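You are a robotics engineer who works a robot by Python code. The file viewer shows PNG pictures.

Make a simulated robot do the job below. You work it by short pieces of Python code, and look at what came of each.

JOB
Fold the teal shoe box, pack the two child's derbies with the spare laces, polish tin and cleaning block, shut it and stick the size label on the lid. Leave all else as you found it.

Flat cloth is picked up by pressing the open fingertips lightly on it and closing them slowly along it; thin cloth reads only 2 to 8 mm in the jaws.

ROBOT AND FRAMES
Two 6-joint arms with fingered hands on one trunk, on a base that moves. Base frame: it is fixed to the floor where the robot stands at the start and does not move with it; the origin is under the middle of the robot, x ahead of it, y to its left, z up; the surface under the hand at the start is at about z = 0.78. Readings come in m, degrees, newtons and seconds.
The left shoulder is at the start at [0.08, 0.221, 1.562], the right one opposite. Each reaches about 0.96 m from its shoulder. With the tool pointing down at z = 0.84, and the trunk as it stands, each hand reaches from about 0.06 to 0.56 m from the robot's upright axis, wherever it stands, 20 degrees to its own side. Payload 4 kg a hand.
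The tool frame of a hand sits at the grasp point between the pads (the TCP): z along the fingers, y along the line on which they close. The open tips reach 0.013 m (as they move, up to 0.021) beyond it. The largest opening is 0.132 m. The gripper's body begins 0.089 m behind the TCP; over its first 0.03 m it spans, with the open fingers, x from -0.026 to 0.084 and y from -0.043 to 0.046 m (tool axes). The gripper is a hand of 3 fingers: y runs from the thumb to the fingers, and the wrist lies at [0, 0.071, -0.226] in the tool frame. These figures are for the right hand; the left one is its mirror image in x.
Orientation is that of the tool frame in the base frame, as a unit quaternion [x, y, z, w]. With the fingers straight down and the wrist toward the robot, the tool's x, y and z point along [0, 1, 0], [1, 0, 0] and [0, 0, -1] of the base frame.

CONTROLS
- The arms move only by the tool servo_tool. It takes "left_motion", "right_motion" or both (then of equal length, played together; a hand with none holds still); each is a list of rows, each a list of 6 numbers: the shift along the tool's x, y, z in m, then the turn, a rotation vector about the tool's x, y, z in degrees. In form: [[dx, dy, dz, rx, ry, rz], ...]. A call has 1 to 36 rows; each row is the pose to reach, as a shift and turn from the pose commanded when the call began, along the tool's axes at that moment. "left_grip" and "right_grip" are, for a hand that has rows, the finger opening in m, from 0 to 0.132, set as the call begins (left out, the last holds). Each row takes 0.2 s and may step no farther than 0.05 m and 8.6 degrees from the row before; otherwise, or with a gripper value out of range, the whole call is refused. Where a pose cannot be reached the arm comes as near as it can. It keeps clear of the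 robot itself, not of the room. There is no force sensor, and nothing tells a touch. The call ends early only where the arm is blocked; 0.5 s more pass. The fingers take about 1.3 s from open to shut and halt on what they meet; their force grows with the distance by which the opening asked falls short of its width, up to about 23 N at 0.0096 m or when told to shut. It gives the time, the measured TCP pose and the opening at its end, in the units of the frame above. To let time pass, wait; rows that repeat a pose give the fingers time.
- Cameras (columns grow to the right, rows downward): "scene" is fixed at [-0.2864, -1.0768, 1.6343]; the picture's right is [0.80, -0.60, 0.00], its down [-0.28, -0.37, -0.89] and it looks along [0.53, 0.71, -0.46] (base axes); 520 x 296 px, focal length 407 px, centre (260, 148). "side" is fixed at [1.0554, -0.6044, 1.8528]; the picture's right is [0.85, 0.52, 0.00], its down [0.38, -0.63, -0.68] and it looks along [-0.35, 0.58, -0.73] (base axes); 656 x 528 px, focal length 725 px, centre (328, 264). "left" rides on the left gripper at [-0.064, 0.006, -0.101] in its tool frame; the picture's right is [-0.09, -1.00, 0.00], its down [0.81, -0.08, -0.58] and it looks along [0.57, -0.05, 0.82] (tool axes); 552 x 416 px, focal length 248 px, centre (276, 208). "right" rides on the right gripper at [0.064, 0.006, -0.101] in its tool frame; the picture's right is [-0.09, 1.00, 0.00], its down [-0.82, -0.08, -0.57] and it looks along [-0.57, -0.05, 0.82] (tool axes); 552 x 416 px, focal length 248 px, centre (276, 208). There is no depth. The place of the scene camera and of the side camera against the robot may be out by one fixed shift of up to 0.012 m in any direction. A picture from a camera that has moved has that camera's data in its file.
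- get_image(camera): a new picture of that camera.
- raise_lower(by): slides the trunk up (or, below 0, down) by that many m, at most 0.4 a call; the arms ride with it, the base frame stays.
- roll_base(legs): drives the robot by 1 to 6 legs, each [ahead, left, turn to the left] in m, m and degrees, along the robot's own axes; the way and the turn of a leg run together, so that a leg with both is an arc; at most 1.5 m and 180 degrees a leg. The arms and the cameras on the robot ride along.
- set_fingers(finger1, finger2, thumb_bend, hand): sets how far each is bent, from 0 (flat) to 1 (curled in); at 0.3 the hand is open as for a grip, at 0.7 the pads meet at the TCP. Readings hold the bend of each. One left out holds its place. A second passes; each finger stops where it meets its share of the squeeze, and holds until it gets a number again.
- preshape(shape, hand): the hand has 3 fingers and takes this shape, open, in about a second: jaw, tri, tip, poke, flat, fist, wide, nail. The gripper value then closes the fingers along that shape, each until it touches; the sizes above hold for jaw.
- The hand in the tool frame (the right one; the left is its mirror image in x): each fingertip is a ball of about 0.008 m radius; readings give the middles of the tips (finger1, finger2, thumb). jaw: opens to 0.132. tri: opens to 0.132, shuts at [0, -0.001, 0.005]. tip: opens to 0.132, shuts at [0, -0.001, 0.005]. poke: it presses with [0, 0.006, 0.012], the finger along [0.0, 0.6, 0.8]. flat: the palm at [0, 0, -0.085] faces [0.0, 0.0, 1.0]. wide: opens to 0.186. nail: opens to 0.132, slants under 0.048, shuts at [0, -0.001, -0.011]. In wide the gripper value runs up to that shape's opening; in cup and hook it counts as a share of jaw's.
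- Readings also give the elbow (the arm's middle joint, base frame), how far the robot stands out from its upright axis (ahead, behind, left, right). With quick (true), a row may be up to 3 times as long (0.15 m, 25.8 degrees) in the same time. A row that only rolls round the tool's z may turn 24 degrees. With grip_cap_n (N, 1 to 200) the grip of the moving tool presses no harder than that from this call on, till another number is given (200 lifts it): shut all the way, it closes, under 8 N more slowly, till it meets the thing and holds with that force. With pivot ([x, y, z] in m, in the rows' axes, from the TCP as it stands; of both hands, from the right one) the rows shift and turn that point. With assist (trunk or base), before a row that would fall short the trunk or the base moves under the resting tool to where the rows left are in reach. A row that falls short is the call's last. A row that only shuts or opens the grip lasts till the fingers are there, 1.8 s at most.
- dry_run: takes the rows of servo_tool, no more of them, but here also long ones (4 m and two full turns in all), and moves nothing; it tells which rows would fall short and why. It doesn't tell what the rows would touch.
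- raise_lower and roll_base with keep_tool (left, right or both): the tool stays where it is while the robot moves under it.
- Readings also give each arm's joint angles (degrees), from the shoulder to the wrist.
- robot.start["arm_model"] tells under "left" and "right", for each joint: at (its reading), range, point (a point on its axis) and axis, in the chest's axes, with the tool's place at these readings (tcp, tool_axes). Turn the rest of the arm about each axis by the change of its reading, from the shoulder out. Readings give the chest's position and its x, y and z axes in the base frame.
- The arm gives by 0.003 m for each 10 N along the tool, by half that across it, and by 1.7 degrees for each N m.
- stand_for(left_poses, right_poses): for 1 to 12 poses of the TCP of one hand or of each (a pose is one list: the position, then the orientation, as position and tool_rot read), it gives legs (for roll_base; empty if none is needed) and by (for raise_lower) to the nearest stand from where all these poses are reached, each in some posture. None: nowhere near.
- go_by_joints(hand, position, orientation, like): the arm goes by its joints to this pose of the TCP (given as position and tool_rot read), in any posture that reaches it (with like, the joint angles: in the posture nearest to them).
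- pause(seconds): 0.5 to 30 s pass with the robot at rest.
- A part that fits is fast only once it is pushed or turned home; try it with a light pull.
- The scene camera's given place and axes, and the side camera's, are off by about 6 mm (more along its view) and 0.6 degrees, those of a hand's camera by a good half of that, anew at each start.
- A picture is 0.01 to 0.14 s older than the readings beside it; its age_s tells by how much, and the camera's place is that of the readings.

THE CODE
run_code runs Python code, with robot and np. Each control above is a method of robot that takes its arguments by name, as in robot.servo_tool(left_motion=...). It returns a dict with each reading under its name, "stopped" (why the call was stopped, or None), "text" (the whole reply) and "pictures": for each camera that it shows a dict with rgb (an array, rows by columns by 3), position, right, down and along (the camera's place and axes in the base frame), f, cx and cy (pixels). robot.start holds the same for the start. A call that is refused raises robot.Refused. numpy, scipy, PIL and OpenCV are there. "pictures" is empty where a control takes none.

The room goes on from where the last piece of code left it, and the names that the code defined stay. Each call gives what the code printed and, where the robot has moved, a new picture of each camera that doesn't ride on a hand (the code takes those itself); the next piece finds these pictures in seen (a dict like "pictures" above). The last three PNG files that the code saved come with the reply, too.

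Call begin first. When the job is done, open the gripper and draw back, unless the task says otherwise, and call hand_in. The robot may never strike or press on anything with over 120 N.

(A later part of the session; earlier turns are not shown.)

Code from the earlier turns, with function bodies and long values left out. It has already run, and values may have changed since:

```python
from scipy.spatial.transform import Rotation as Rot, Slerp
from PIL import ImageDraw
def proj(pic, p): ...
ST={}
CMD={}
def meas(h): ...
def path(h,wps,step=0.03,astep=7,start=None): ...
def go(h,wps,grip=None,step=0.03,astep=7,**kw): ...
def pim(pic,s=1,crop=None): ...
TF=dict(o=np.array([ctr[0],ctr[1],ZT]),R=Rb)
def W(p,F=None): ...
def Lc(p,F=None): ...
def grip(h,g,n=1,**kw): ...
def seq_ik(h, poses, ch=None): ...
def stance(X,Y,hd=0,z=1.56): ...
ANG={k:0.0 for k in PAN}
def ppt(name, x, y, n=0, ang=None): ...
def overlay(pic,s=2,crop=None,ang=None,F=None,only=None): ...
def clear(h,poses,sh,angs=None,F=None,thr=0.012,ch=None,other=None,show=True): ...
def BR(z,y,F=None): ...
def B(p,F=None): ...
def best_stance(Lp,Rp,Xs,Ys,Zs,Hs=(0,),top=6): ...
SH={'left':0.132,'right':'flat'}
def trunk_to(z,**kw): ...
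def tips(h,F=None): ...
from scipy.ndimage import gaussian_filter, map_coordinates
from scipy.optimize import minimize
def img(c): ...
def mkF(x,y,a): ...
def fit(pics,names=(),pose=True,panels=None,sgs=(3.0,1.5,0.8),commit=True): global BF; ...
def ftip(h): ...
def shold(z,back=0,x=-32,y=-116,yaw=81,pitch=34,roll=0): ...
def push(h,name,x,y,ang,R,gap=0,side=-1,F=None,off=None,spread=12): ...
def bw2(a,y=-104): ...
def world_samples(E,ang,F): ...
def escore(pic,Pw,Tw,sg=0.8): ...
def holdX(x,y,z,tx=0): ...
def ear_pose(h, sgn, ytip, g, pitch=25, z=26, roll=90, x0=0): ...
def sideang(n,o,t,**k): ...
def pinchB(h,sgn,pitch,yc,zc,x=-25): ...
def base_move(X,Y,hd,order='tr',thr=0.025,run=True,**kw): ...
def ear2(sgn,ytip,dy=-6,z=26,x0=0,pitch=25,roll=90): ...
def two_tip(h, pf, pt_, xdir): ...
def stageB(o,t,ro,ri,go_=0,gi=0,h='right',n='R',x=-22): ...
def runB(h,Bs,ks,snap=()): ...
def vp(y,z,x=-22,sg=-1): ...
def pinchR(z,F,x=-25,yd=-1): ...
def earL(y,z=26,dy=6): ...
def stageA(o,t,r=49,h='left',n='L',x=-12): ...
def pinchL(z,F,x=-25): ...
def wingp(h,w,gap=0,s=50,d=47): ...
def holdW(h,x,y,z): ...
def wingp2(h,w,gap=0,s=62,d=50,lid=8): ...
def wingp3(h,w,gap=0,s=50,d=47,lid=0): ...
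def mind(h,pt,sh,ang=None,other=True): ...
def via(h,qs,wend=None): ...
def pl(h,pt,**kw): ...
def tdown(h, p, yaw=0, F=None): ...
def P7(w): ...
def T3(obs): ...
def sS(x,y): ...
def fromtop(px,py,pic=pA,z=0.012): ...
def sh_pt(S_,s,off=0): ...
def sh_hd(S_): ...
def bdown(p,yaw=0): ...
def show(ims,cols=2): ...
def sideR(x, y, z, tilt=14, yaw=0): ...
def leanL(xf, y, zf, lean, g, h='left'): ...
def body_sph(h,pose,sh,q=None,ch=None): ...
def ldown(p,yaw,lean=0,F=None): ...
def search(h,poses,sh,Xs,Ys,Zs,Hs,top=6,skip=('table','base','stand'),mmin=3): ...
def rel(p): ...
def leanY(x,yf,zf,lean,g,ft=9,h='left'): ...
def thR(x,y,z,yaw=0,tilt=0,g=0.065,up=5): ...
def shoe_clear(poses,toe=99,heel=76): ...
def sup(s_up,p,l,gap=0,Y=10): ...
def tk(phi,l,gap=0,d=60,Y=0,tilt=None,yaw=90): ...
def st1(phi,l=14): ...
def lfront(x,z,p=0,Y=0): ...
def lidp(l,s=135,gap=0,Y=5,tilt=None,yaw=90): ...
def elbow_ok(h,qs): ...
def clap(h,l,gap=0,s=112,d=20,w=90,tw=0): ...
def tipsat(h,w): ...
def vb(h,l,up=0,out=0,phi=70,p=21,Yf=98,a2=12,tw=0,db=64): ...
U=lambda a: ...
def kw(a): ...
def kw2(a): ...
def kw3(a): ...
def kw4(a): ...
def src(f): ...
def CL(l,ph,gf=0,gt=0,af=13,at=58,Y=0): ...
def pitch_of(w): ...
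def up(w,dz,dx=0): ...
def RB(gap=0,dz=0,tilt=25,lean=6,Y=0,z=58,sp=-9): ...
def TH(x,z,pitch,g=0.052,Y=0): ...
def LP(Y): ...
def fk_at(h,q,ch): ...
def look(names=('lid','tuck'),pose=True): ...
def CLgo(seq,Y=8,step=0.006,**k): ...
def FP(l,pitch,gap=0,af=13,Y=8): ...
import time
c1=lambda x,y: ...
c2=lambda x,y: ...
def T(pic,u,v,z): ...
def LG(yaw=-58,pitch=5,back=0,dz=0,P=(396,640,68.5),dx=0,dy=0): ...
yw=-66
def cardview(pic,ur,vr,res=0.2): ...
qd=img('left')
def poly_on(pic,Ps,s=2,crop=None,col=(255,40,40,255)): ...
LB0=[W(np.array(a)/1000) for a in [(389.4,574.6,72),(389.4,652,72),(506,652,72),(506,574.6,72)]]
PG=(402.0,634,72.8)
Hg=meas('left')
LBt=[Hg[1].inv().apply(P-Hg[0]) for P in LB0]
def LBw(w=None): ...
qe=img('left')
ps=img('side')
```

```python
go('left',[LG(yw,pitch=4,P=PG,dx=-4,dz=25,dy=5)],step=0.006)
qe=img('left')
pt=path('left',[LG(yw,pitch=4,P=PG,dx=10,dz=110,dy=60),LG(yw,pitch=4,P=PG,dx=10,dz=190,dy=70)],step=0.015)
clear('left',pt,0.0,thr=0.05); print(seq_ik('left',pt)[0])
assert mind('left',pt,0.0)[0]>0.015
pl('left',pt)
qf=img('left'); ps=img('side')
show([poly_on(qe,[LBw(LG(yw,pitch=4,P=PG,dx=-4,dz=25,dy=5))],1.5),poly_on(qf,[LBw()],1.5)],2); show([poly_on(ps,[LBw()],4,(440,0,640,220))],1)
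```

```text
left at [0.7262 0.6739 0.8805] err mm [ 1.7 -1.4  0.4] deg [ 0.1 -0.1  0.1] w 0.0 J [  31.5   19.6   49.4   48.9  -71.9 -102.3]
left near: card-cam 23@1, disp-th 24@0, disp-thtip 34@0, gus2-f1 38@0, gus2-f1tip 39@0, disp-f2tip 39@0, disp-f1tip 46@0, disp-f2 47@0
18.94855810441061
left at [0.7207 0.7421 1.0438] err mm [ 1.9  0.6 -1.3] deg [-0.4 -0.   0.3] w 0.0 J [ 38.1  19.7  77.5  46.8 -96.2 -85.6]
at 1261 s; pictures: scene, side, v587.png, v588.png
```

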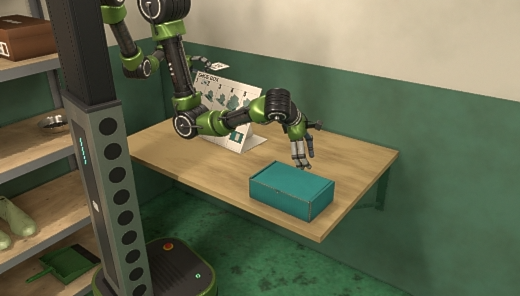

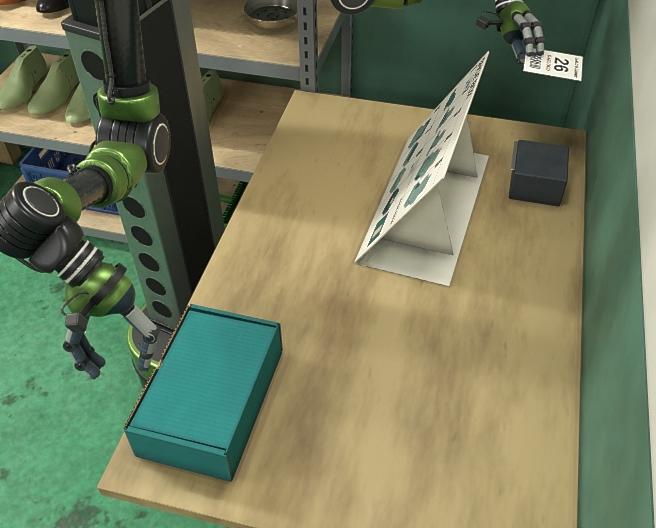

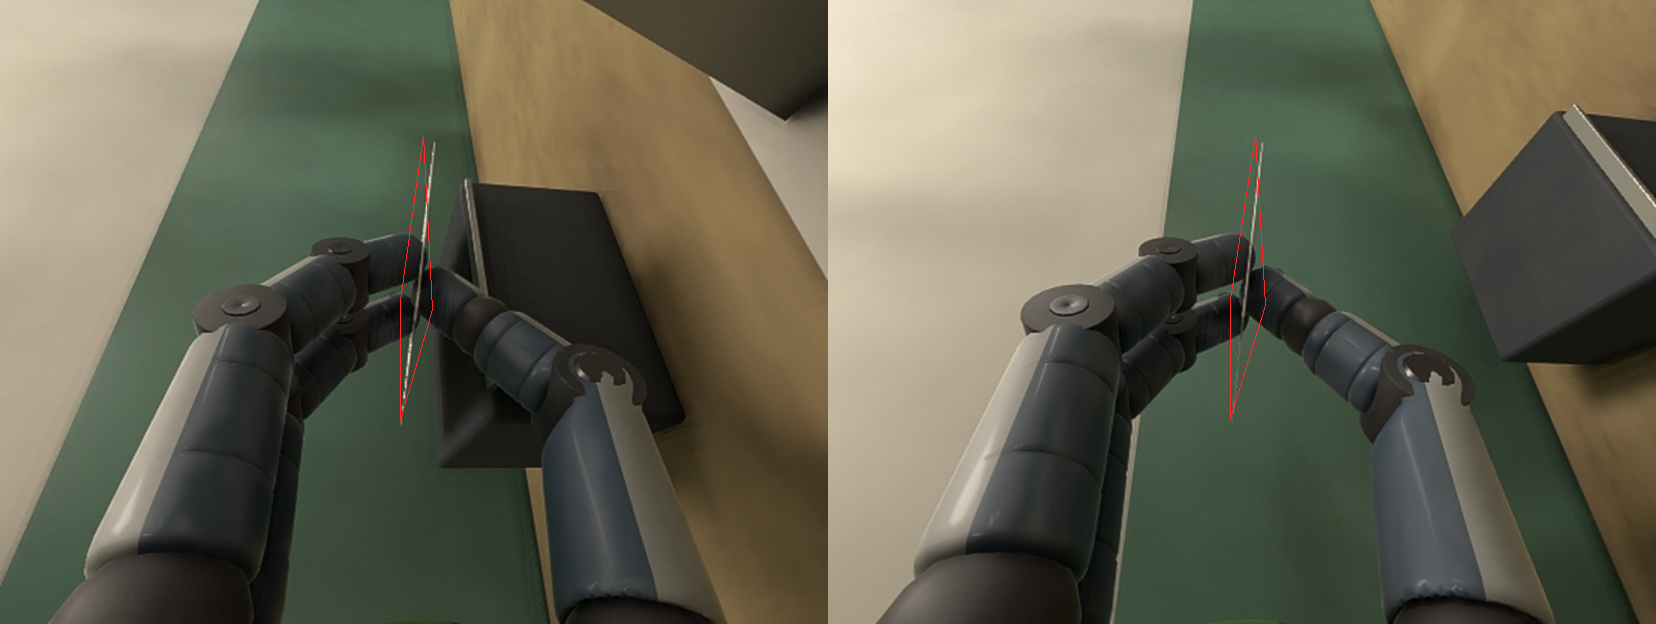

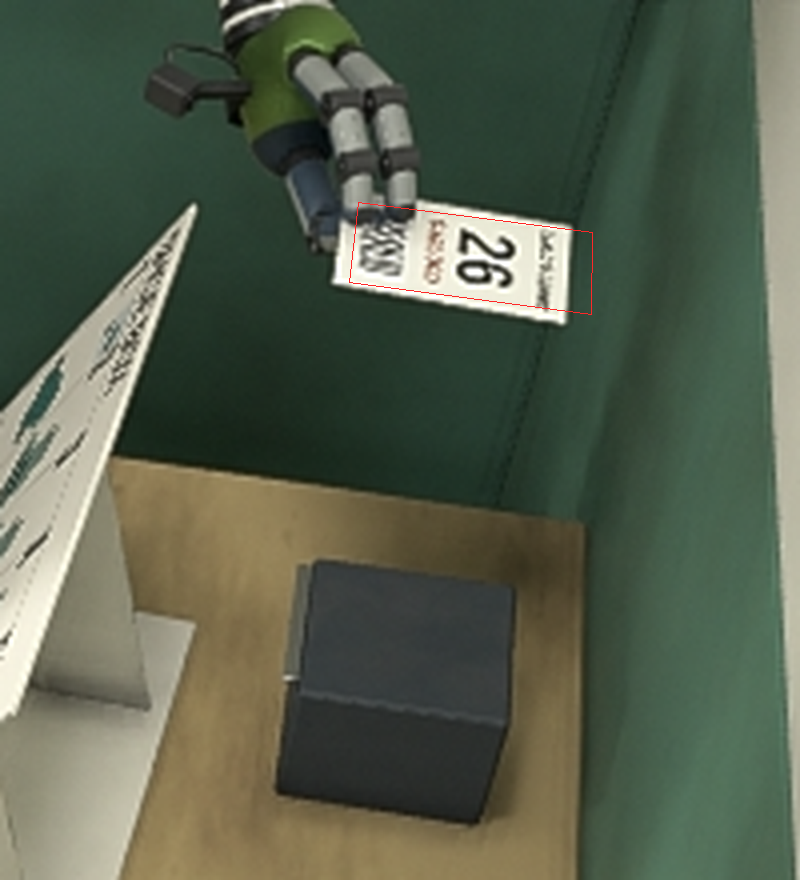

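```python
trunk_to(1.58)
w=CMD['left']; print((Lc(w[0])*1000).round())
w2=(W([0.30,0.56,0.385]),w[1]); pt=path('left',[w2],step=0.02); print(seq_ik('left',pt)[0],mind('left',pt,0.0))
assert mind('left',pt,0.0)[0]>0.03
pl('left',pt)
assert base_move(-0.66,0.47,-12,'tr')
qf=img('left'); show([poly_on(qf,[LBw()],1.5)],1)
```

```text
trunk 1.5812 None
[410. 707. 377.]
19.31721656586734 (np.float64(0.05936719320676882), ('rack', 'arm'))
left at [0.6574 0.5671 1.1673] err mm [ 0.2 -0.1  0.3] deg [ 0.2 -0.   0.1] w 0.0 J [ 24.1  -3.8 108.1  45.1 -91.1 -70.9]
base [-0.6577  0.467   0.7989] [-0.2306, 0.197, 3.9]
at 1268 s; pictures: scene, side, v589.png
```

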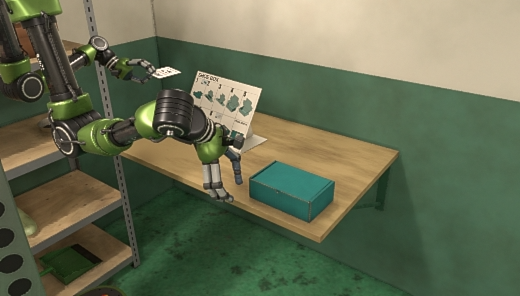

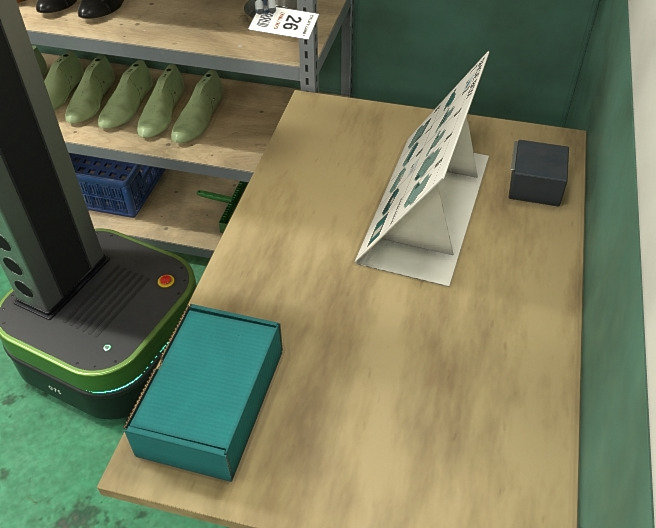

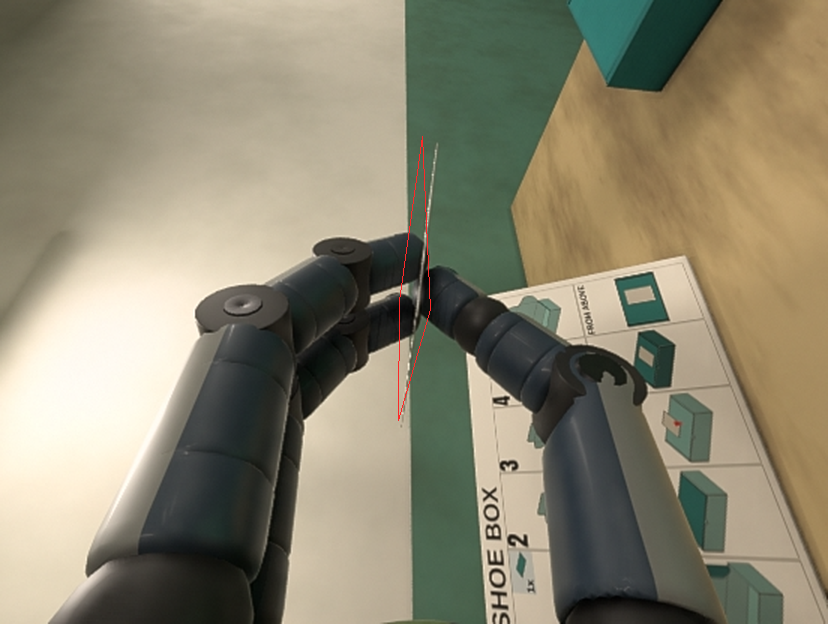

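```python
ANG.update(lid=91,tuck=90); BF=mkF(-0.0247,-0.0798,-1.2)
P0=np.array([0,0,0.004])
rel=np.array(LBt)-P0
Rfix=Rot.from_euler('x',np.degrees(np.arctan2(rel[3,1],rel[3,2])),degrees=True)
print((Rfix.apply(rel)*1000).round(1))
flat=Rfix.apply(rel); flat[:,1]=0
e1=flat[2]-flat[1]; e1/=np.linalg.norm(e1); e3=np.array([0,1.,0]); e2=np.cross(e3,e1)
RL=Rot.from_matrix(np.c_[e1,e2,e3]); cL=flat.mean(0)
print('pinch in label frame',(RL.inv().apply(-cL)*1000).round(1))
LW,LL=76.5,115.5
COR=np.array([[-LL/2,-LW/2,0],[-LL/2,LW/2,0],[LL/2,LW/2,0],[LL/2,-LW/2,0]])/1000
LAB=dict(c=cL.copy(),R=RL)
def lab_tool(eta):
    H=Rot.from_euler('x',-eta,degrees=True); return P0+H.apply(LAB['c']),H*LAB['R']
def lab_w(w,eta):
    c,R=lab_tool(eta); return w[0]+w[1].apply(c+R.apply(COR))
ZL=84.3
def LAY(th,eta,dz=0,dx=0,dy=0,yaw=0):
    Rl=BF['R']*Rot.from_euler('z',yaw,degrees=True)*Rot.from_euler('y',th,degrees=True)
    cl=B([-1+LL/2+dx,-18.5+dy,ZL+dz])-Rl.apply([LL/2000,0,0])
    c,R=lab_tool(eta); Rw=Rl*R.inv(); return (cl-Rw.apply(c),Rw)
for th,eta in [(25,-3),(30,-3),(35,-3),(20,8),(20,14),(14,16),(14,22),(11,25)]:
    w=LAY(th,eta); z=BF['R'].inv().apply(w[1].apply([0,0,1]))
    print(th,eta,'tcp',(Lc(w[0],BF)*1000).round(),'pitch',np.degrees(np.arcsin(-z[2])).round(),end=' '); clear('left',[w],0.006,thr=0.012,ch=stance(5,5))
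print((Lc(lab_w(LAY(14,16),16),BF)*1000).round(1)); print((ppt('lid',163.5+25,0,-1)*1000).round(1))
```

```text
[[-37.9  -0.4  49.9]
 [ -6.5  -1.4 -20.9]
 [100.1  -1.   26.5]
 [ 68.6   0.   97.2]]
pinch in label frame [-43.9  22.3   0. ]
25 -3 tcp [-37.   7. 128.] pitch 7.0 left near: lid-th 4@0, tuck-th 8@0, front-th 8@0
30 -3 tcp [-33.   7. 136.] pitch 9.0 left near: 
35 -3 tcp [-28.   7. 143.] pitch 11.0 left near: 
20 8 tcp [-40.   7. 120.] pitch 16.0 left near: lid-th 2@0, tuck-th 6@0, front-th 6@0
20 14 tcp [-40.   7. 121.] pitch 21.0 left near: lid-th 8@0, front-th 10@0, tuck-th 10@0
14 16 tcp [-43.   7. 110.] pitch 21.0 left near: lid-th -4@0, tuck-th 1@0, front-th 2@0, lid-thtip 12@0
14 22 tcp [-43.   7. 111.] pitch 27.0 left near: lid-th 2@0, tuck-th 5@0, front-th 6@0
11 25 tcp [-44.   7. 106.] pitch 29.0 left near: lid-th -2@0, tuck-th 2@0, front-th 3@0, lid-thtip 7@0
[[-55.3 -56.8 112.2]
 [-55.3  19.8 112.2]
 [ 56.7  19.8  84.3]
 [ 56.8 -56.7  84.3]]
[56.   0.  84.1]
at 1268 s; pictures: none, as the robot has not moved
```

```python
def PIN(x,dz=0,Y=-18.5,g=0.036,lean=0,tilt=None):
    # thumb and finger f2 on the line x, top-down, thumb toward +Y
    hy=g/2+0.0084; sp=-np.degrees(np.arctan2(0.012,2*hy))
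    R=BR([0,0,-1],[0,-1,0])*Rot.from_euler('z',sp,degrees=True)
    tilt=-np.degrees(0.001/(2*hy)) if tilt is None else tilt
    R=BF['R']*Rot.from_euler('y',lean,degrees=True)*Rot.from_euler('x',tilt,degrees=True)*BF['R'].inv()*R
    mid=np.array([-0.006,0,0.0045])
    return (B([x,Y,ZL+8+dz])-R.apply(mid),R)
w=PIN(47); print((Lc(w[0]+w[1].apply([[0.012,0.0264,0.005],[-0.012,0.0264,0.005],[0,-0.0264,0.004]]),BF)*1000).round(1))
def back_(w,d,dz=0):
    z=w[1].apply([0,0,1]); z[2]=0; z/=np.linalg.norm(z); return (w[0]-z*d/1000+[0,0,dz/1000],w[1])
Lp=[LAY(15,-3,dz=100),LAY(26,-3,dz=30),LAY(26,-3),LAY(14,23),back_(LAY(14,23),60),back_(LAY(14,23),120,60)]
Rp=[PIN(80,120),PIN(47,3),PIN(0),PIN(-45),PIN(-45,60)]
o=best_stance(Lp,Rp,np.arange(-0.66,-0.40,0.03),np.arange(-0.27,0.08,0.03),[1.5,1.58],Hs=(-10,0,10,20),top=0)
n=0
for a in o[:40]:
    ch=stance(a[3],a[4],a[6],a[5])
    c=clear('left',Lp[2:],0.005,thr=0.1,ch=ch,other=(Rp[1],0.036),show=False); c={k[1]:round(v[0]*1000) for k,v in c.items() if k[0]=='other'}
    if n<14: print(np.round(a,2),c); n+=1
```

```text
[[ 70.4 -40.3  92.2]
 [ 47.  -45.6  92.3]
 [ 47.    8.6  92.3]]
[25.9  26.2  25.9  -0.54 -0.06  1.58  0.  ] {}
[ 24.9   24.9   25.3   -0.48  -0.06   1.58 -10.  ] {}
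[24.6  25.8  24.6  -0.54 -0.09  1.58 10.  ] {}
[24.2  24.2  27.2  -0.54 -0.12  1.58 10.  ] {}
[23.9  26.   23.9  -0.51 -0.06  1.58  0.  ] {}
[23.8  23.8  26.5  -0.51 -0.09  1.58  0.  ] {}
[23.8  23.8  23.8  -0.42 -0.09  1.58  0.  ] {}
[ 23.7   25.3   23.7   -0.45  -0.06   1.58 -10.  ] {}
[23.6  23.6  25.1  -0.48 -0.09  1.58  0.  ] {}
[23.6  23.6  24.2  -0.45 -0.09  1.58  0.  ] {}
[23.5  28.2  23.5  -0.54 -0.03  1.58  0.  ] {}
[23.4  25.   23.4  -0.51 -0.09  1.58 10.  ] {}
[23.4  23.4  25.7  -0.51 -0.15  1.58 20.  ] {}
[ 23.2   27.3   23.2   -0.51  -0.03   1.58 -10.  ] {}
at 1268 s; pictures: none, as the robot has not moved
```

```python
assert base_move(-0.54,-0.07,0,'tr')
p=img('side'); fit([p],(),commit=False)
wH=LAY(12,-3,dz=70)
pt=path('left',[(wH[0]+[0,0,0.08],wH[1]),wH],step=0.02,astep=4); print(len(pt),seq_ik('left',pt)[0],mind('left',pt,0.0))
assert mind('left',pt,0.0)[0]>0.02
pl('left',pt)
p=img('side'); q=img('left'); s=img('scene')
Lw=lab_w(meas('left'),-3.3)
show([poly_on(p,[Lw],5,(110,270,290,450)),poly_on(q,[Lw],1.6)],2); show([poly_on(s,[Lw],7,(230,120,360,230))],1)
```

```text
base [-0.5408 -0.072   0.7979] [0.0333, -0.2804, 16.9]
pose [-25.2678 -74.4067  -1.1716] {}
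16 25.149127309212133 (np.float64(0.04783511322939247), ('front', 'th'))
left at [ 0.4897 -0.1454  0.9574] err mm [ 0.1 -0.8 -0.2] deg [ 0.1  0.  -0.2] w 0.0 J [ -1.7  -3.1  70.1  54.  -64.1 -84.1]
at 1276 s; pictures: scene, side, v590.png, v591.png
```

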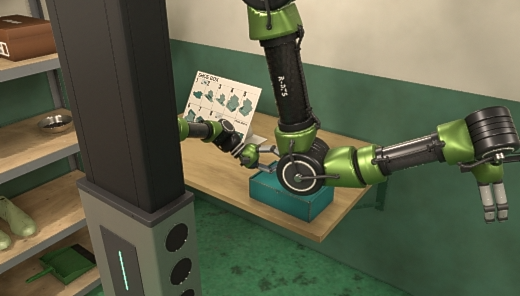

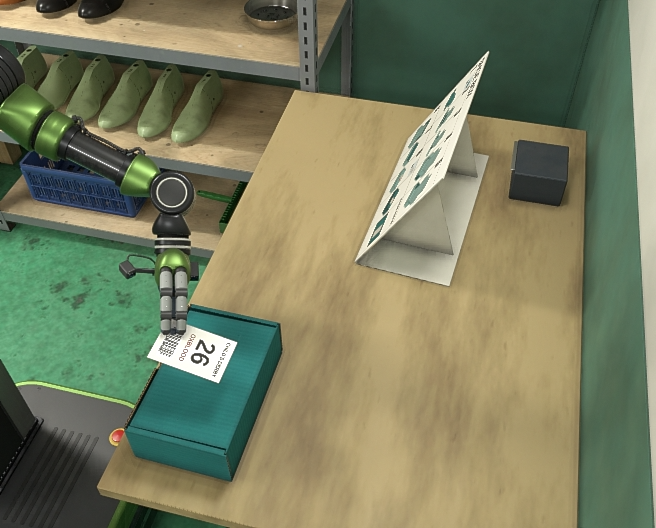

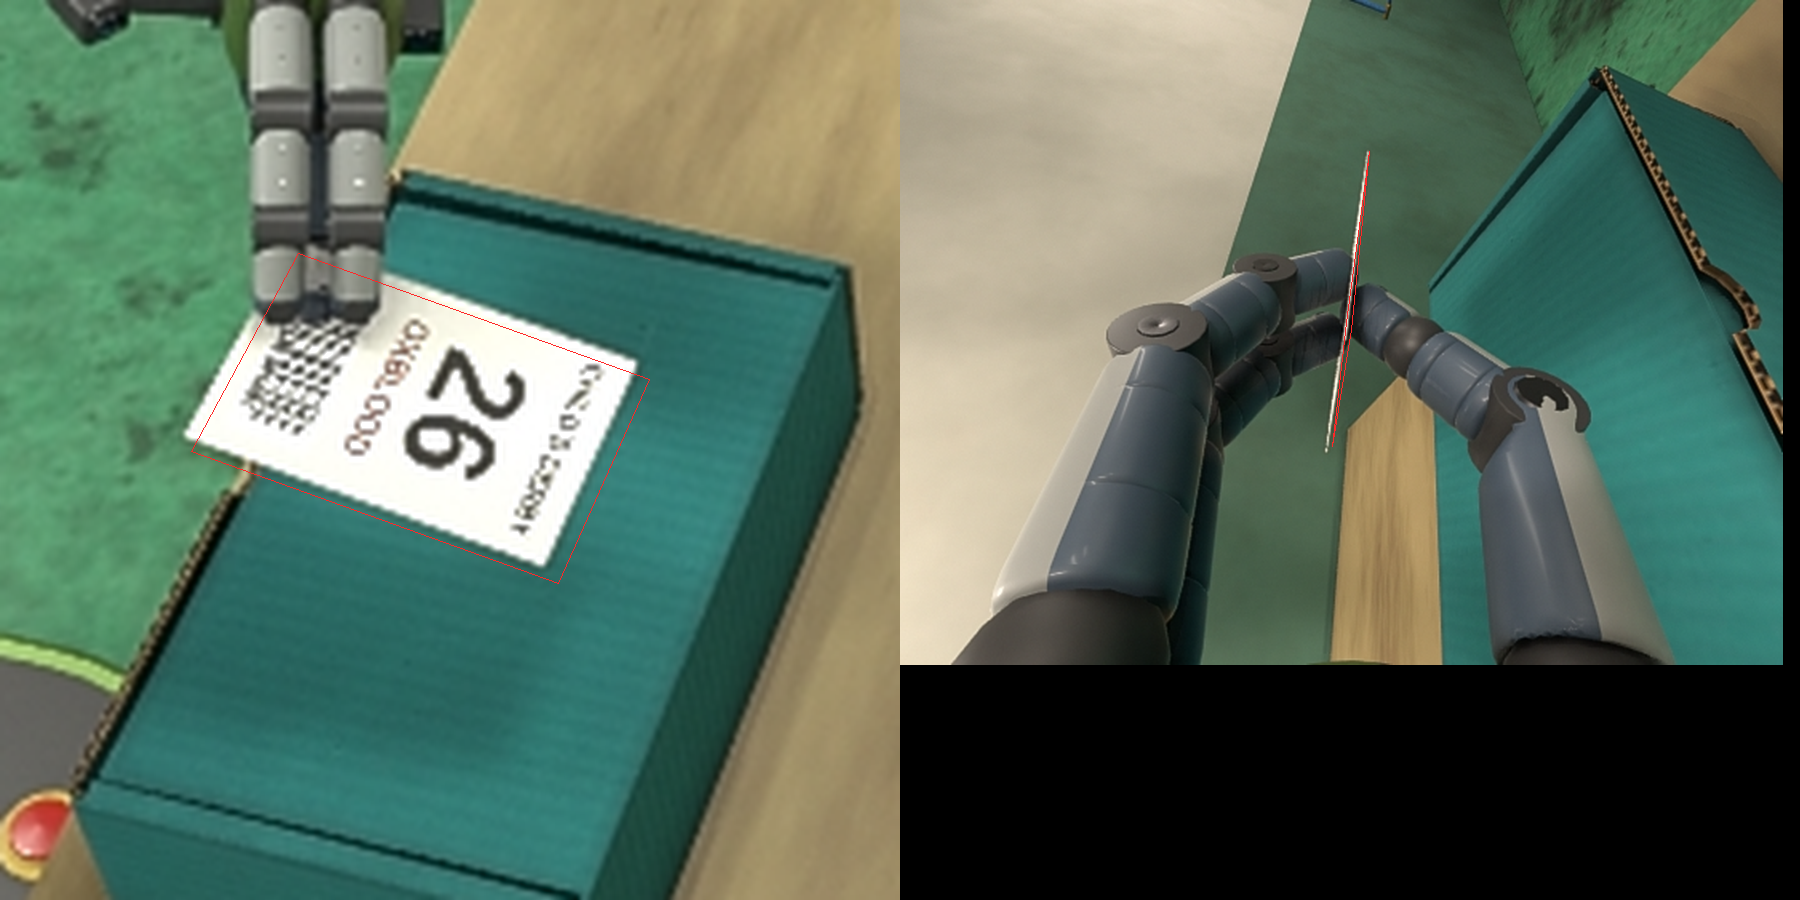

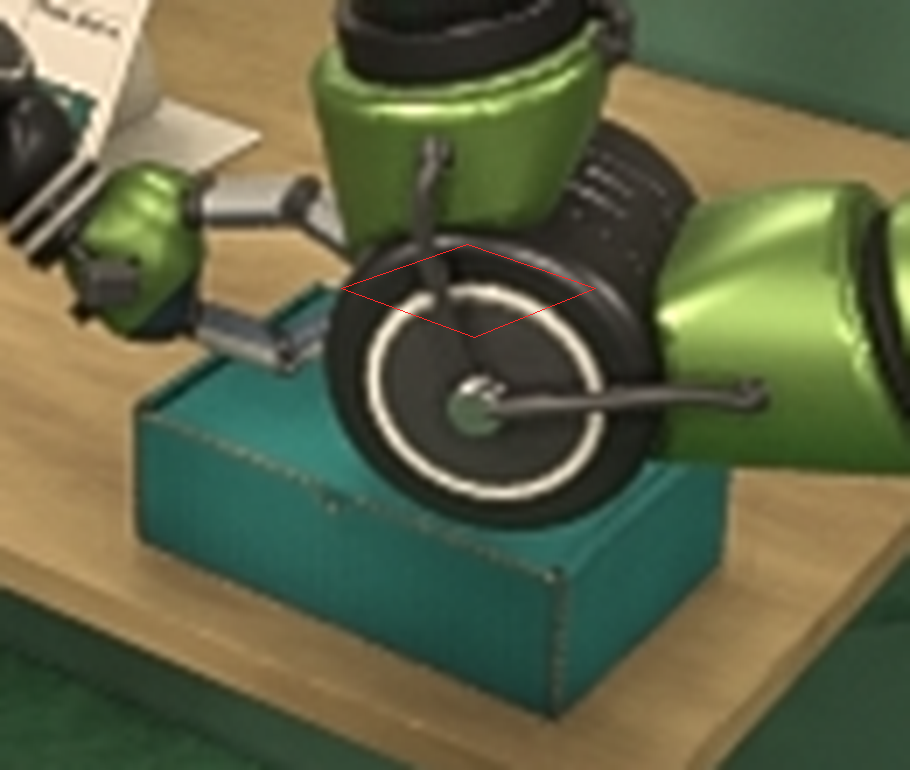

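```python
def corners_side(pic,Lw,idx=(0,2,3),r=7):
    # refine the label's corners by fitting the bright quadrilateral's shift
    g=np.asarray(pic['rgb']).astype(float); m=(g.min(2)>150).astype(np.float32)
    out=[]
    def cost(x):
        c=np.mean(Lw,0); Rz=Rot.from_euler('z',x[2],degrees=True); P=c+Rz.apply(np.asarray(Lw)-c)+BF['R'].apply([x[0]/1000,x[1]/1000,0])
        s=0
        for a,b,lo,hi in ((0,1,0.03,0.5),(1,2,0.42,0.97),(2,3,0.03,0.97),(3,0,0.03,0.97)):
            t=np.linspace(lo,hi,40)[:,None]; E=P[a]*(1-t)+P[b]*t; uv=proj(pic,E); d=uv[-1]-uv[0]; d/=np.linalg.norm(d); n=np.array([-d[1],d[0]])
            if (proj(pic,P.mean(0))-uv[20])@n<0: n=-n
            f=lambda U: map_coordinates(g[...,0],[U[:,1]-0.5,U[:,0]-0.5],order=1)
            s+=(f(uv+n*1.2)-f(uv-n*1.2)).sum()+0.3*(f(uv+n*2.5)-f(uv-n*2.5)).sum()
        return -s
    best=min(([a,b,0] for a in range(-12,13,2) for b in range(-12,13,2)),key=cost)
    x=minimize(cost,best,method='Nelder-Mead',options=dict(initial_simplex=np.r_[[best],best+np.eye(3)],xatol=0.05)).x
    return x
from scipy.ndimage import map_coordinates
print('shift x,y,yaw',corners_side(p,Lw).round(2))
print([ ((proj(p,W(t/1000,BF))-[110,270])*5).round() for t in tips('left')])
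pt=path('left',[LAY(26,-3,dz=40),LAY(26,-3,dz=10)],step=0.008,astep=2.5); print(mind('left',pt,0.0)); pl('left',pt)
p=img('side'); q=img('left'); Lw=lab_w(meas('left'),-3.3); print('shift x,y,yaw',corners_side(p,Lw).round(2)); print((Lc(Lw,BF)*1000).round(1))
TG=[B([x,y,ZL-(56-x)*0.0175]) for x,y in [(-58.75,-56.75),(-58.75,19.75),(56.75,19.75),(56.75,-56.75)]]
im=overlay(p,5,(110,270,290,490),only=['lid','front','outR','outL'])
show([poly_on(p,[Lw,TG],5,(110,270,290,490)),im],2); show([poly_on(q,[Lw,TG],2)],1)
```

```text
shift x,y,yaw [-5.26  4.76  0.28]
[array([280., 300.]), array([358., 298.]), array([318., 320.])]
(np.float64(0.018240176436818703), ('lid', 'th'))
left at [ 0.4971 -0.1428  0.9241] err mm [-0.4 -0.4  2.7] deg [ 0.1  0.2 -0.1] w 0.0 J [ -1.6   3.5  59.1  50.8 -69.9 -75.8]
shift x,y,yaw [-3.89  4.3   0.02]
[[-47.7 -57.1 147.3]
 [-47.4  19.4 147.8]
 [ 56.1  19.5  96.6]
 [ 55.9 -57.   96.1]]
at 1279 s; pictures: scene, side, v592.png, v593.png
```

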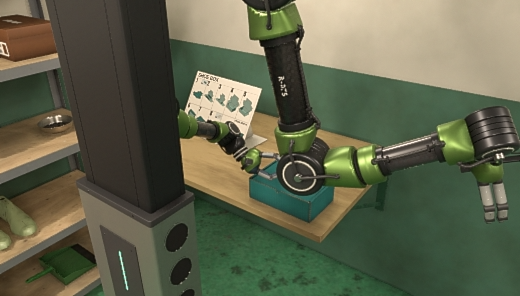

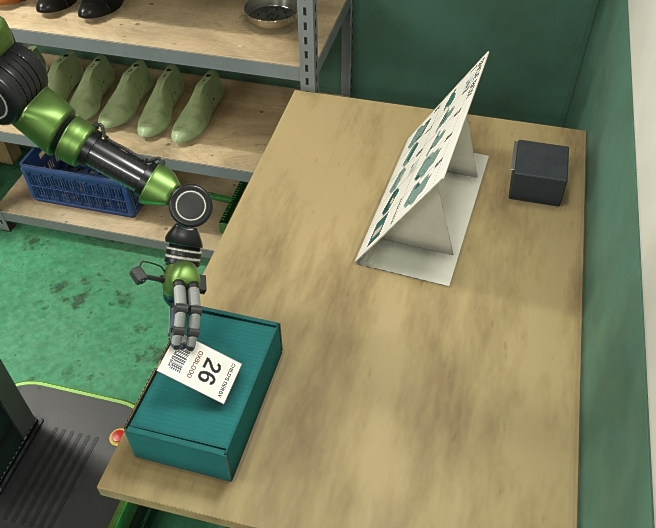

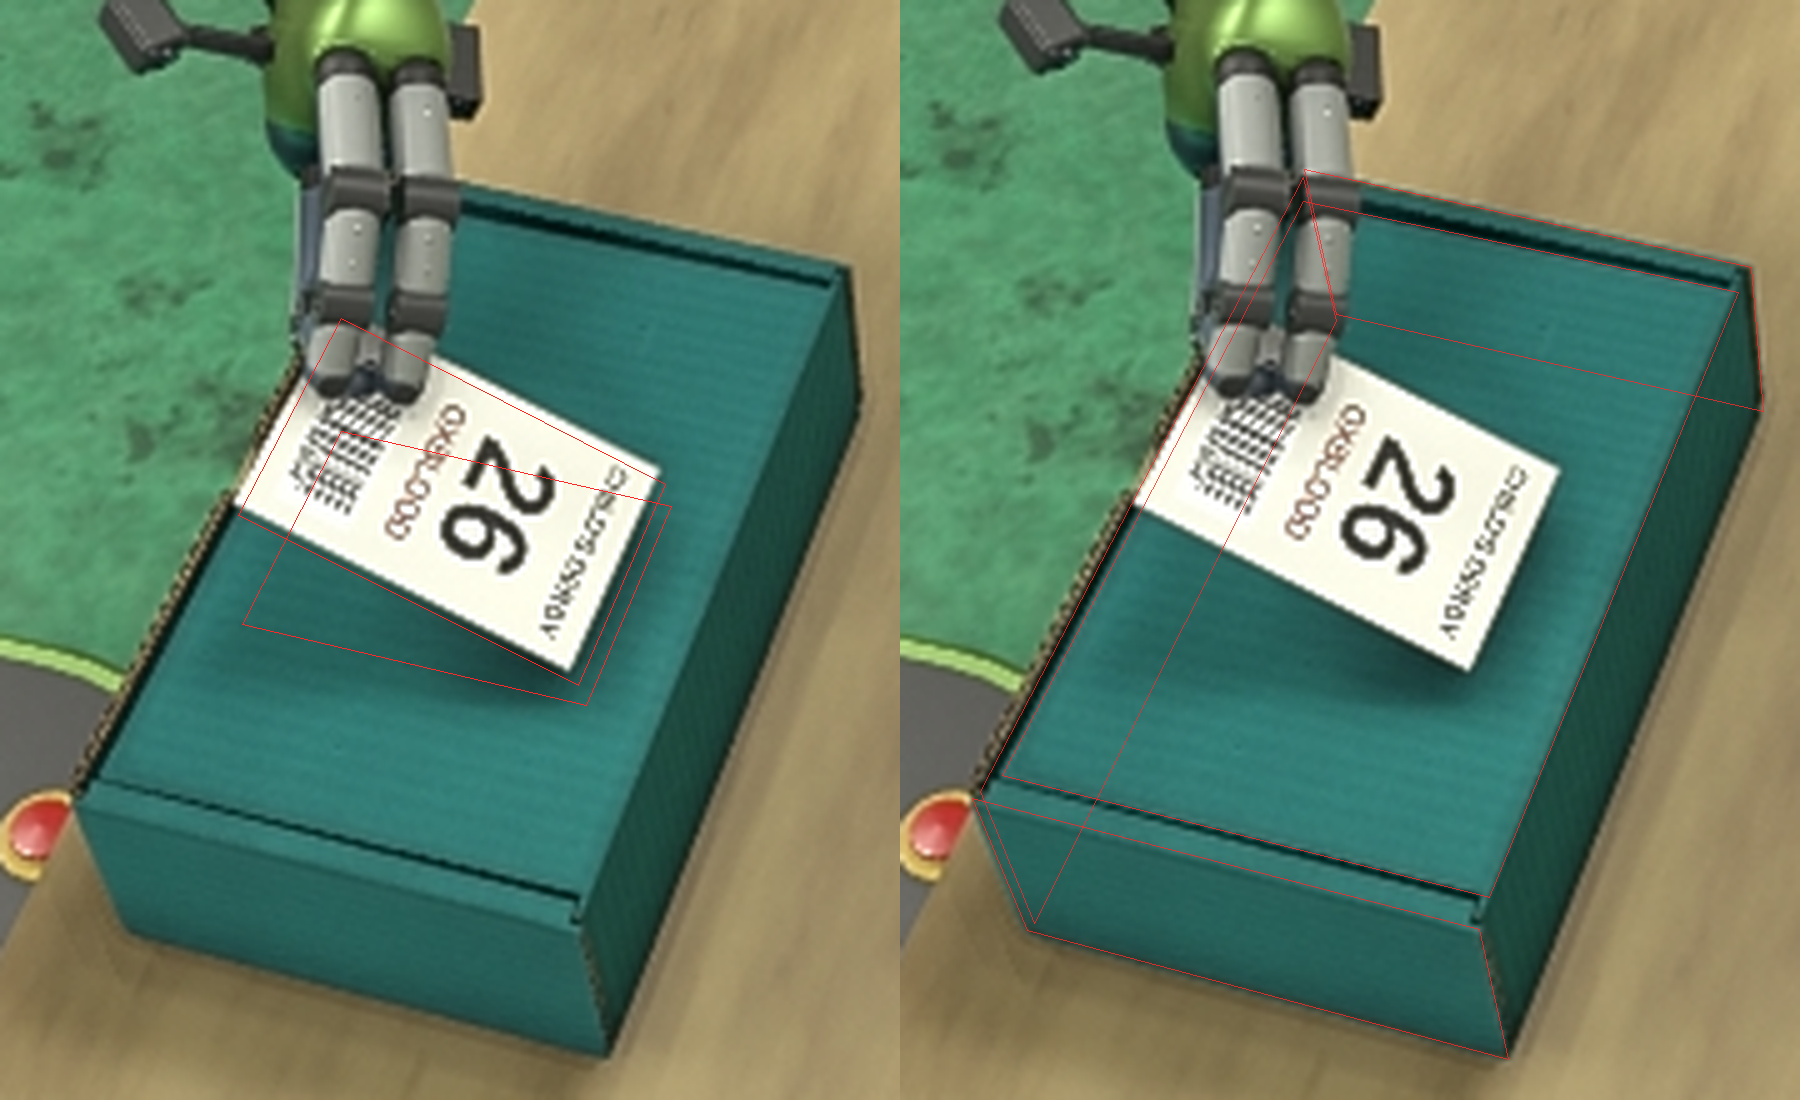

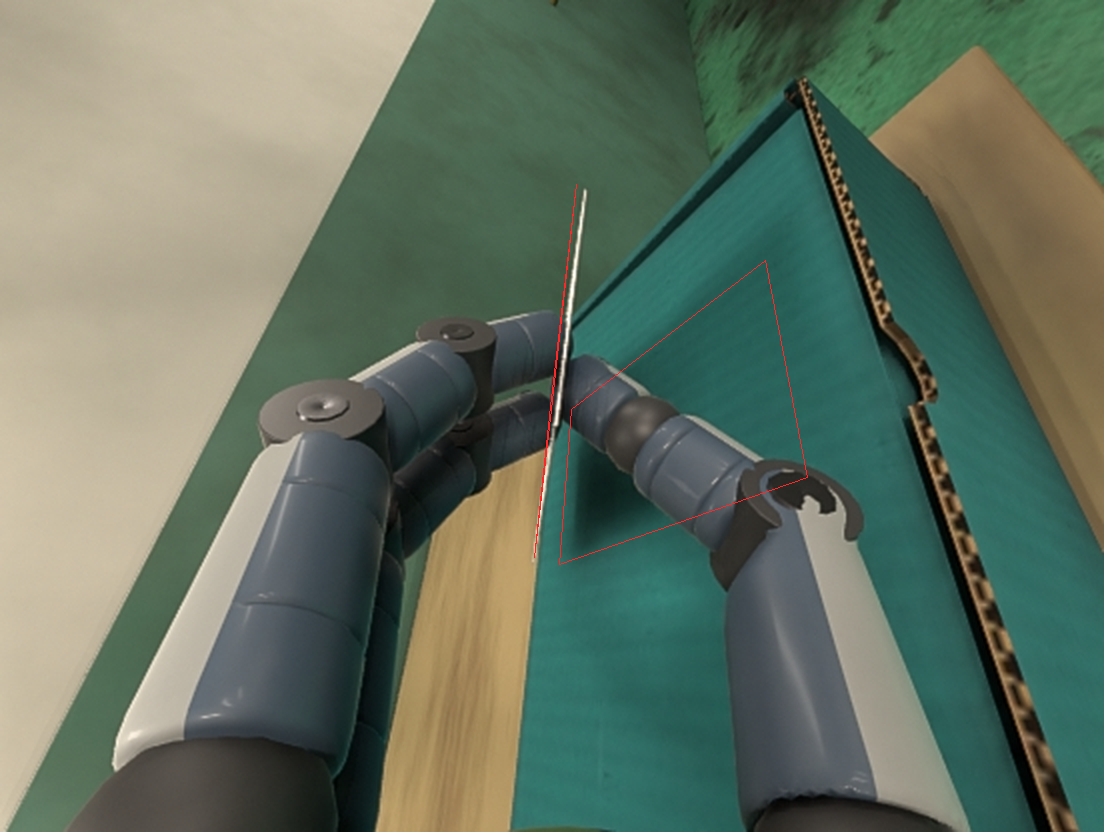

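```python
LAB['c']=cL+RL.apply([-0.004,0.0042,0])
go('left',[LAY(26,-4,dz=6),LAY(26,-4,dz=1.5)],step=0.003,astep=2)
def lk(eta):
    p=img('side'); q=img('left'); Lw=lab_w(meas('left'),eta); print('shift x,y,yaw',corners_side(p,Lw).round(2)); print((Lc(Lw,BF)*1000).round(1).tolist(),ST['left_fingertips'])
    show([poly_on(p,[Lw,TG],6,(130,300,270,440)),poly_on(q,[Lw,TG],2)],2); time.sleep(0.2)
    return p,q
_=lk(-4)
```

```text
left at [ 0.5007 -0.1478  0.9125] err mm [-1.3 -2.4  1.4] deg [0.1 0.2 0.1] w 0.0 J [ -2.3   5.5  53.7  53.3 -67.1 -78.8]
shift x,y,yaw [1.03 0.4  0.27]
[[-48.8, -58.7, 137.7], [-49.0, 17.8, 137.9], [54.7, 18.2, 87.1], [54.9, -58.3, 86.9]] [[-0.012, 0.006, 0.0049], [0.0115, 0.0059, 0.0045], [-0.0002, -0.007, 0.0031]]
at 1280 s; pictures: scene, side
```

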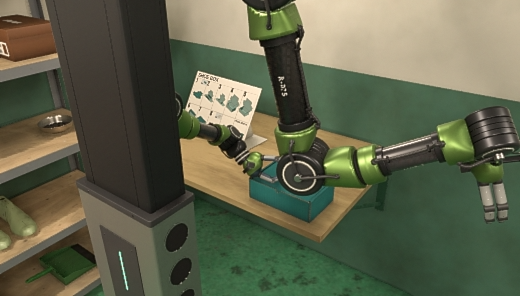

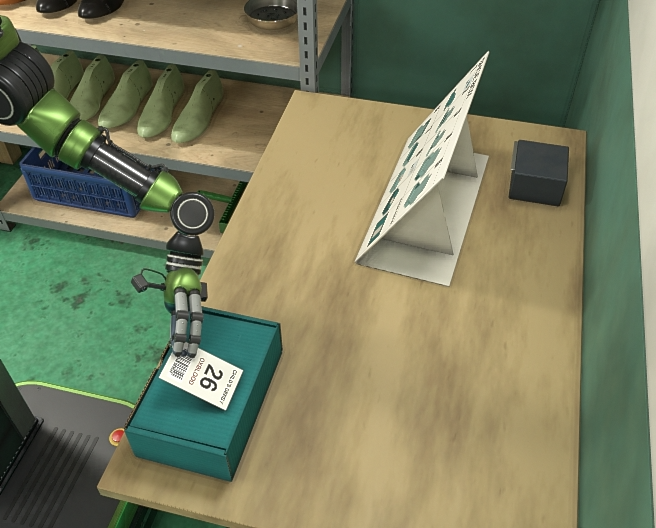

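```python
def lk(eta):
    p=img('side'); q=img('left'); Lw=lab_w(meas('left'),eta); print('shift x,y,yaw',corners_side(p,Lw).round(2)); print((Lc(Lw,BF)*1000).round(1).tolist(),ST['left_fingertips'])
    show([poly_on(p,[Lw,TG],6,(130,300,270,440)),poly_on(q,[Lw,TG],2.4,(130,40,500,390))],2)
    return p,q
_=lk(-4)
```

```text
shift x,y,yaw [1.03 0.4  0.27]
[[-48.8, -58.7, 137.7], [-49.0, 17.8, 137.9], [54.7, 18.2, 87.1], [54.9, -58.3, 86.9]] [[-0.012, 0.006, 0.0049], [0.0115, 0.0059, 0.0045], [-0.0002, -0.007, 0.0031]]
at 1280 s; pictures: v595.png
```

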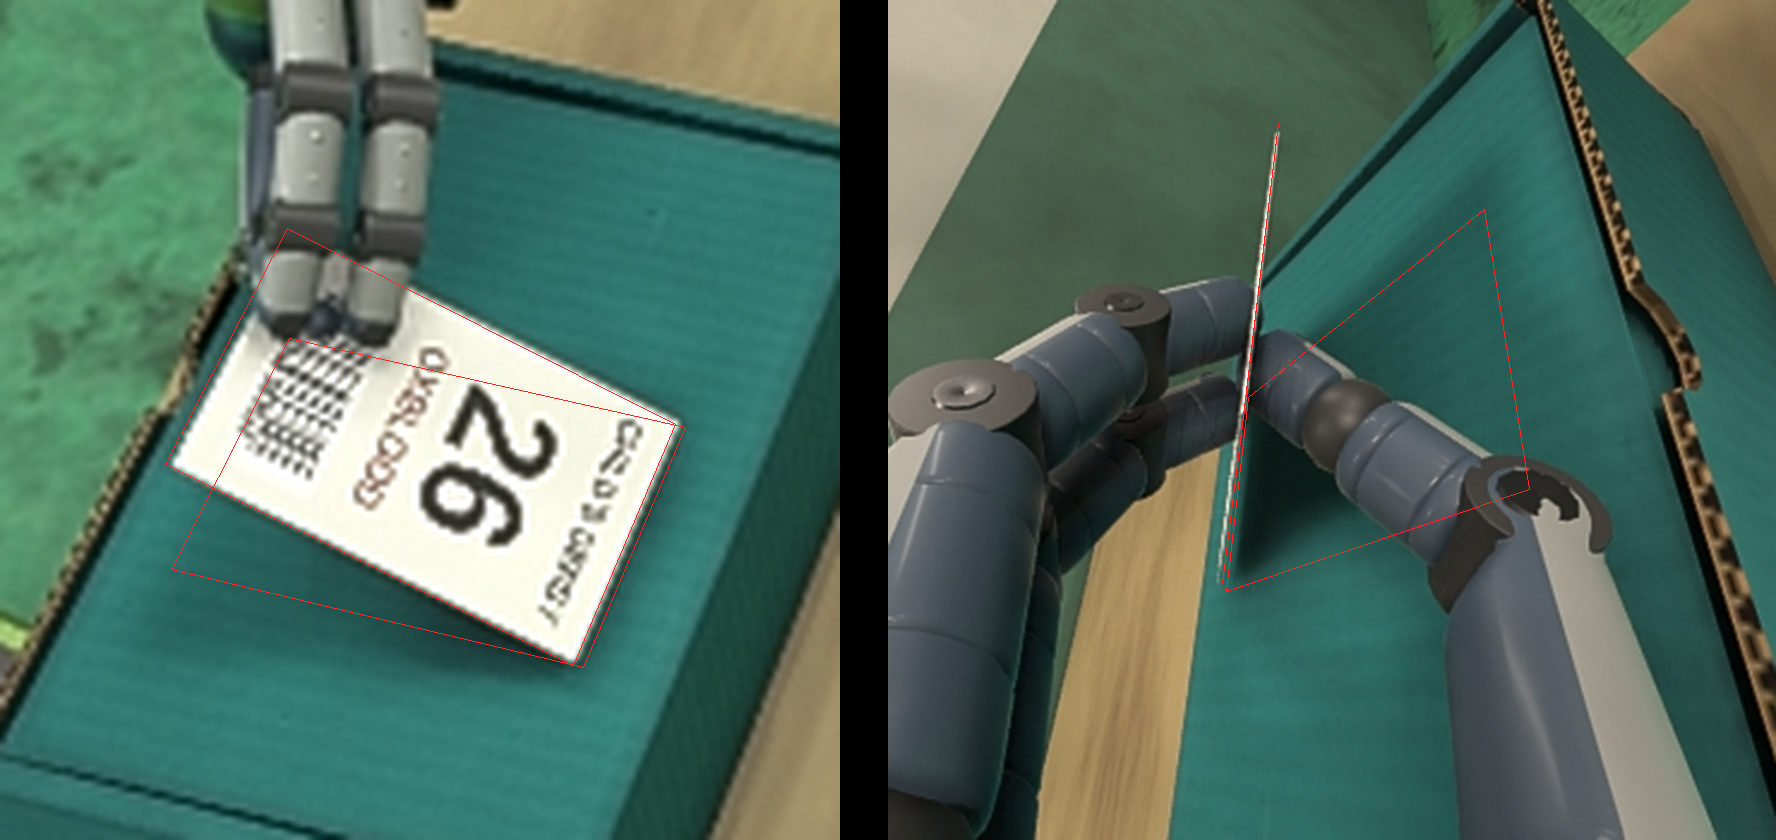

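```python
pt=path('left',[LAY(25,0,dz=-1,dx=0.5,dy=1),LAY(22,7,dz=-1.5,dx=0.5,dy=1),LAY(19,13,dz=-1.5,dx=0.5,dy=1)],step=0.003,astep=2); print(len(pt),mind('left',pt,0.0))
pl('left',pt)
_=lk(13)
```

```text
9 (np.float64(0.0031175949275792283), ('lid', 'th'))
left at [ 0.4971 -0.1456  0.9   ] err mm [-1.1 -0.   2. ] deg [-0.2  0.1 -0.2] w 0.0 J [ -5.7   4.6  62.   36.  -69.9 -69.5]
shift x,y,yaw [ 0.12 -3.18  0.37]
[[-53.2, -55.4, 122.6], [-53.0, 21.1, 122.4], [56.1, 20.7, 84.5], [55.9, -55.8, 84.7]] [[-0.0115, 0.0048, 0.004], [0.0115, 0.0059, 0.0045], [-0.0007, -0.0062, 0.004]]
at 1283 s; pictures: scene, side, v596.png
```

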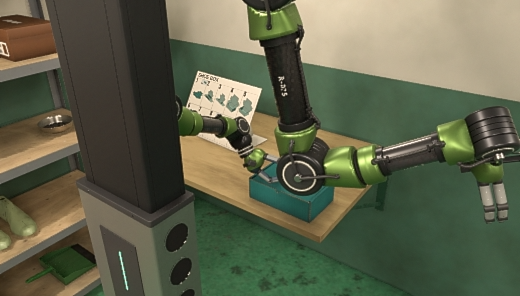

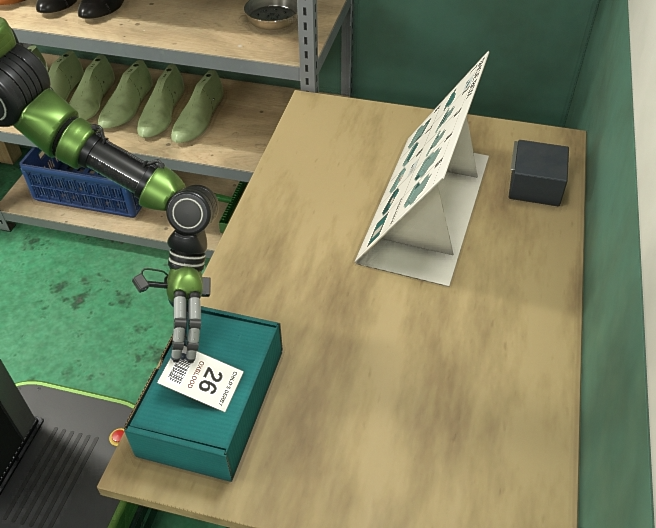

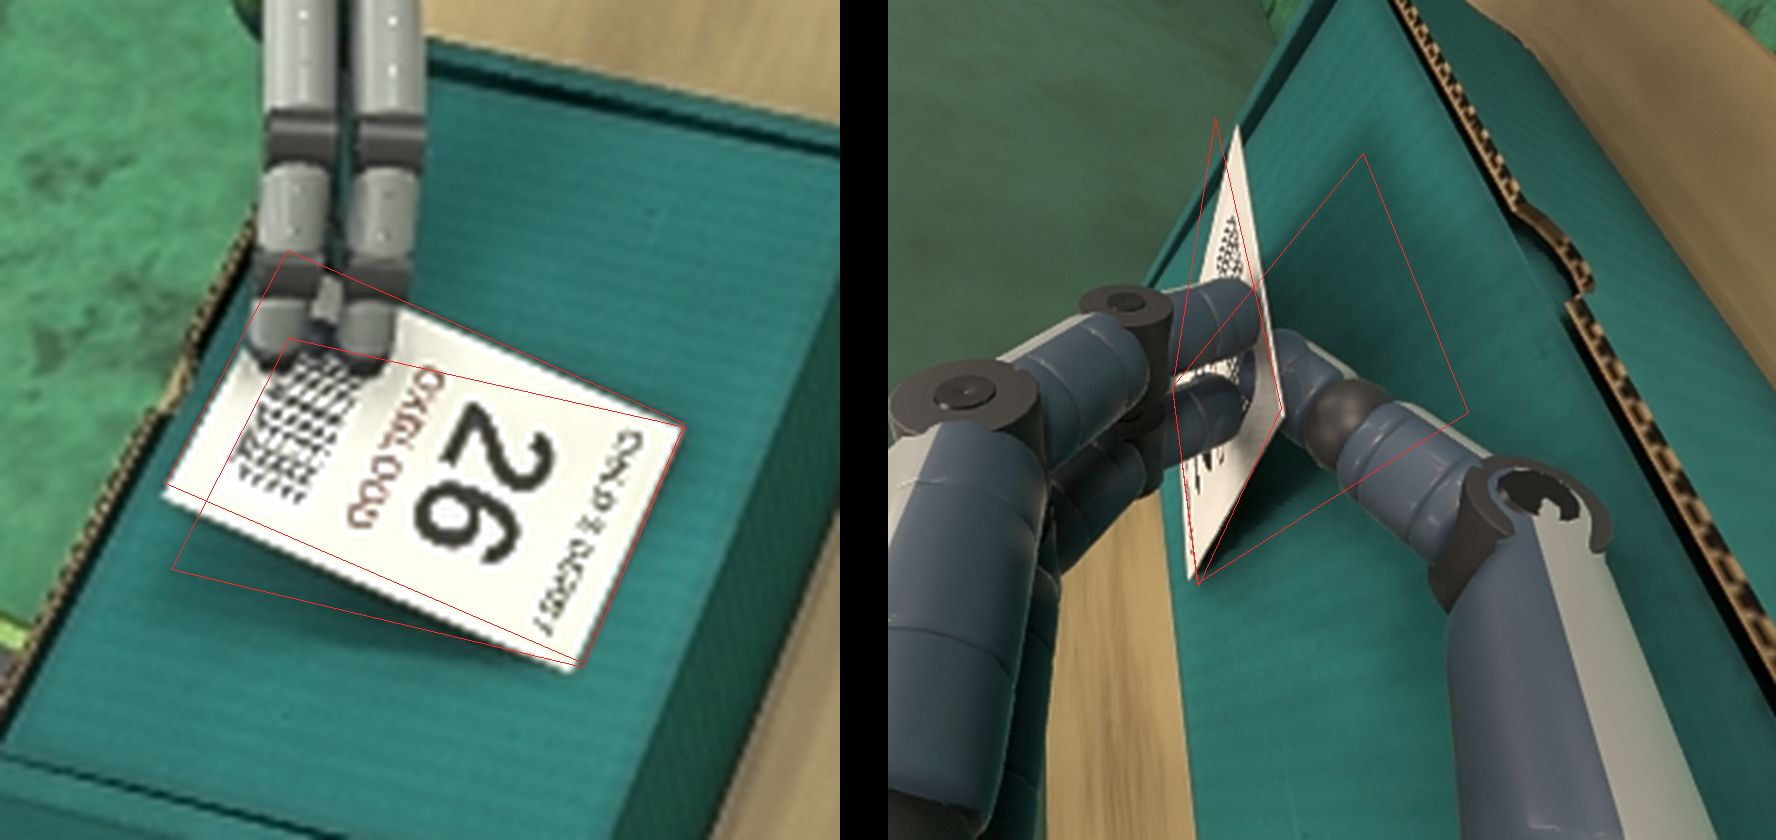

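```python
pt=path('left',[LAY(17,18,dz=-1.5,dx=0.5,dy=3),LAY(15.5,22,dz=-1.5,dx=0.5,dy=4)],step=0.003,astep=2); print(len(pt),mind('left',pt,0.0))
pl('left',pt)
p,q=lk(22)
```

```text
5 (np.float64(0.0031647859335092957), ('lid', 'th'))
left at [ 0.4948 -0.1454  0.8943] err mm [-1.1 -2.1  1.6] deg [-0.1  0.  -0.2] w 0.0 J [ -8.1   4.   66.4  27.1 -72.4 -64.4]
shift x,y,yaw [-0.51 -1.4  -1.54]
[[-55.9, -54.4, 115.3], [-55.6, 22.1, 115.2], [55.6, 21.7, 84.3], [55.4, -54.8, 84.4]] [[-0.0115, 0.0048, 0.004], [0.0116, 0.0071, 0.0061], [-0.0007, -0.0062, 0.004]]
at 1284 s; pictures: scene, side, v597.png
```

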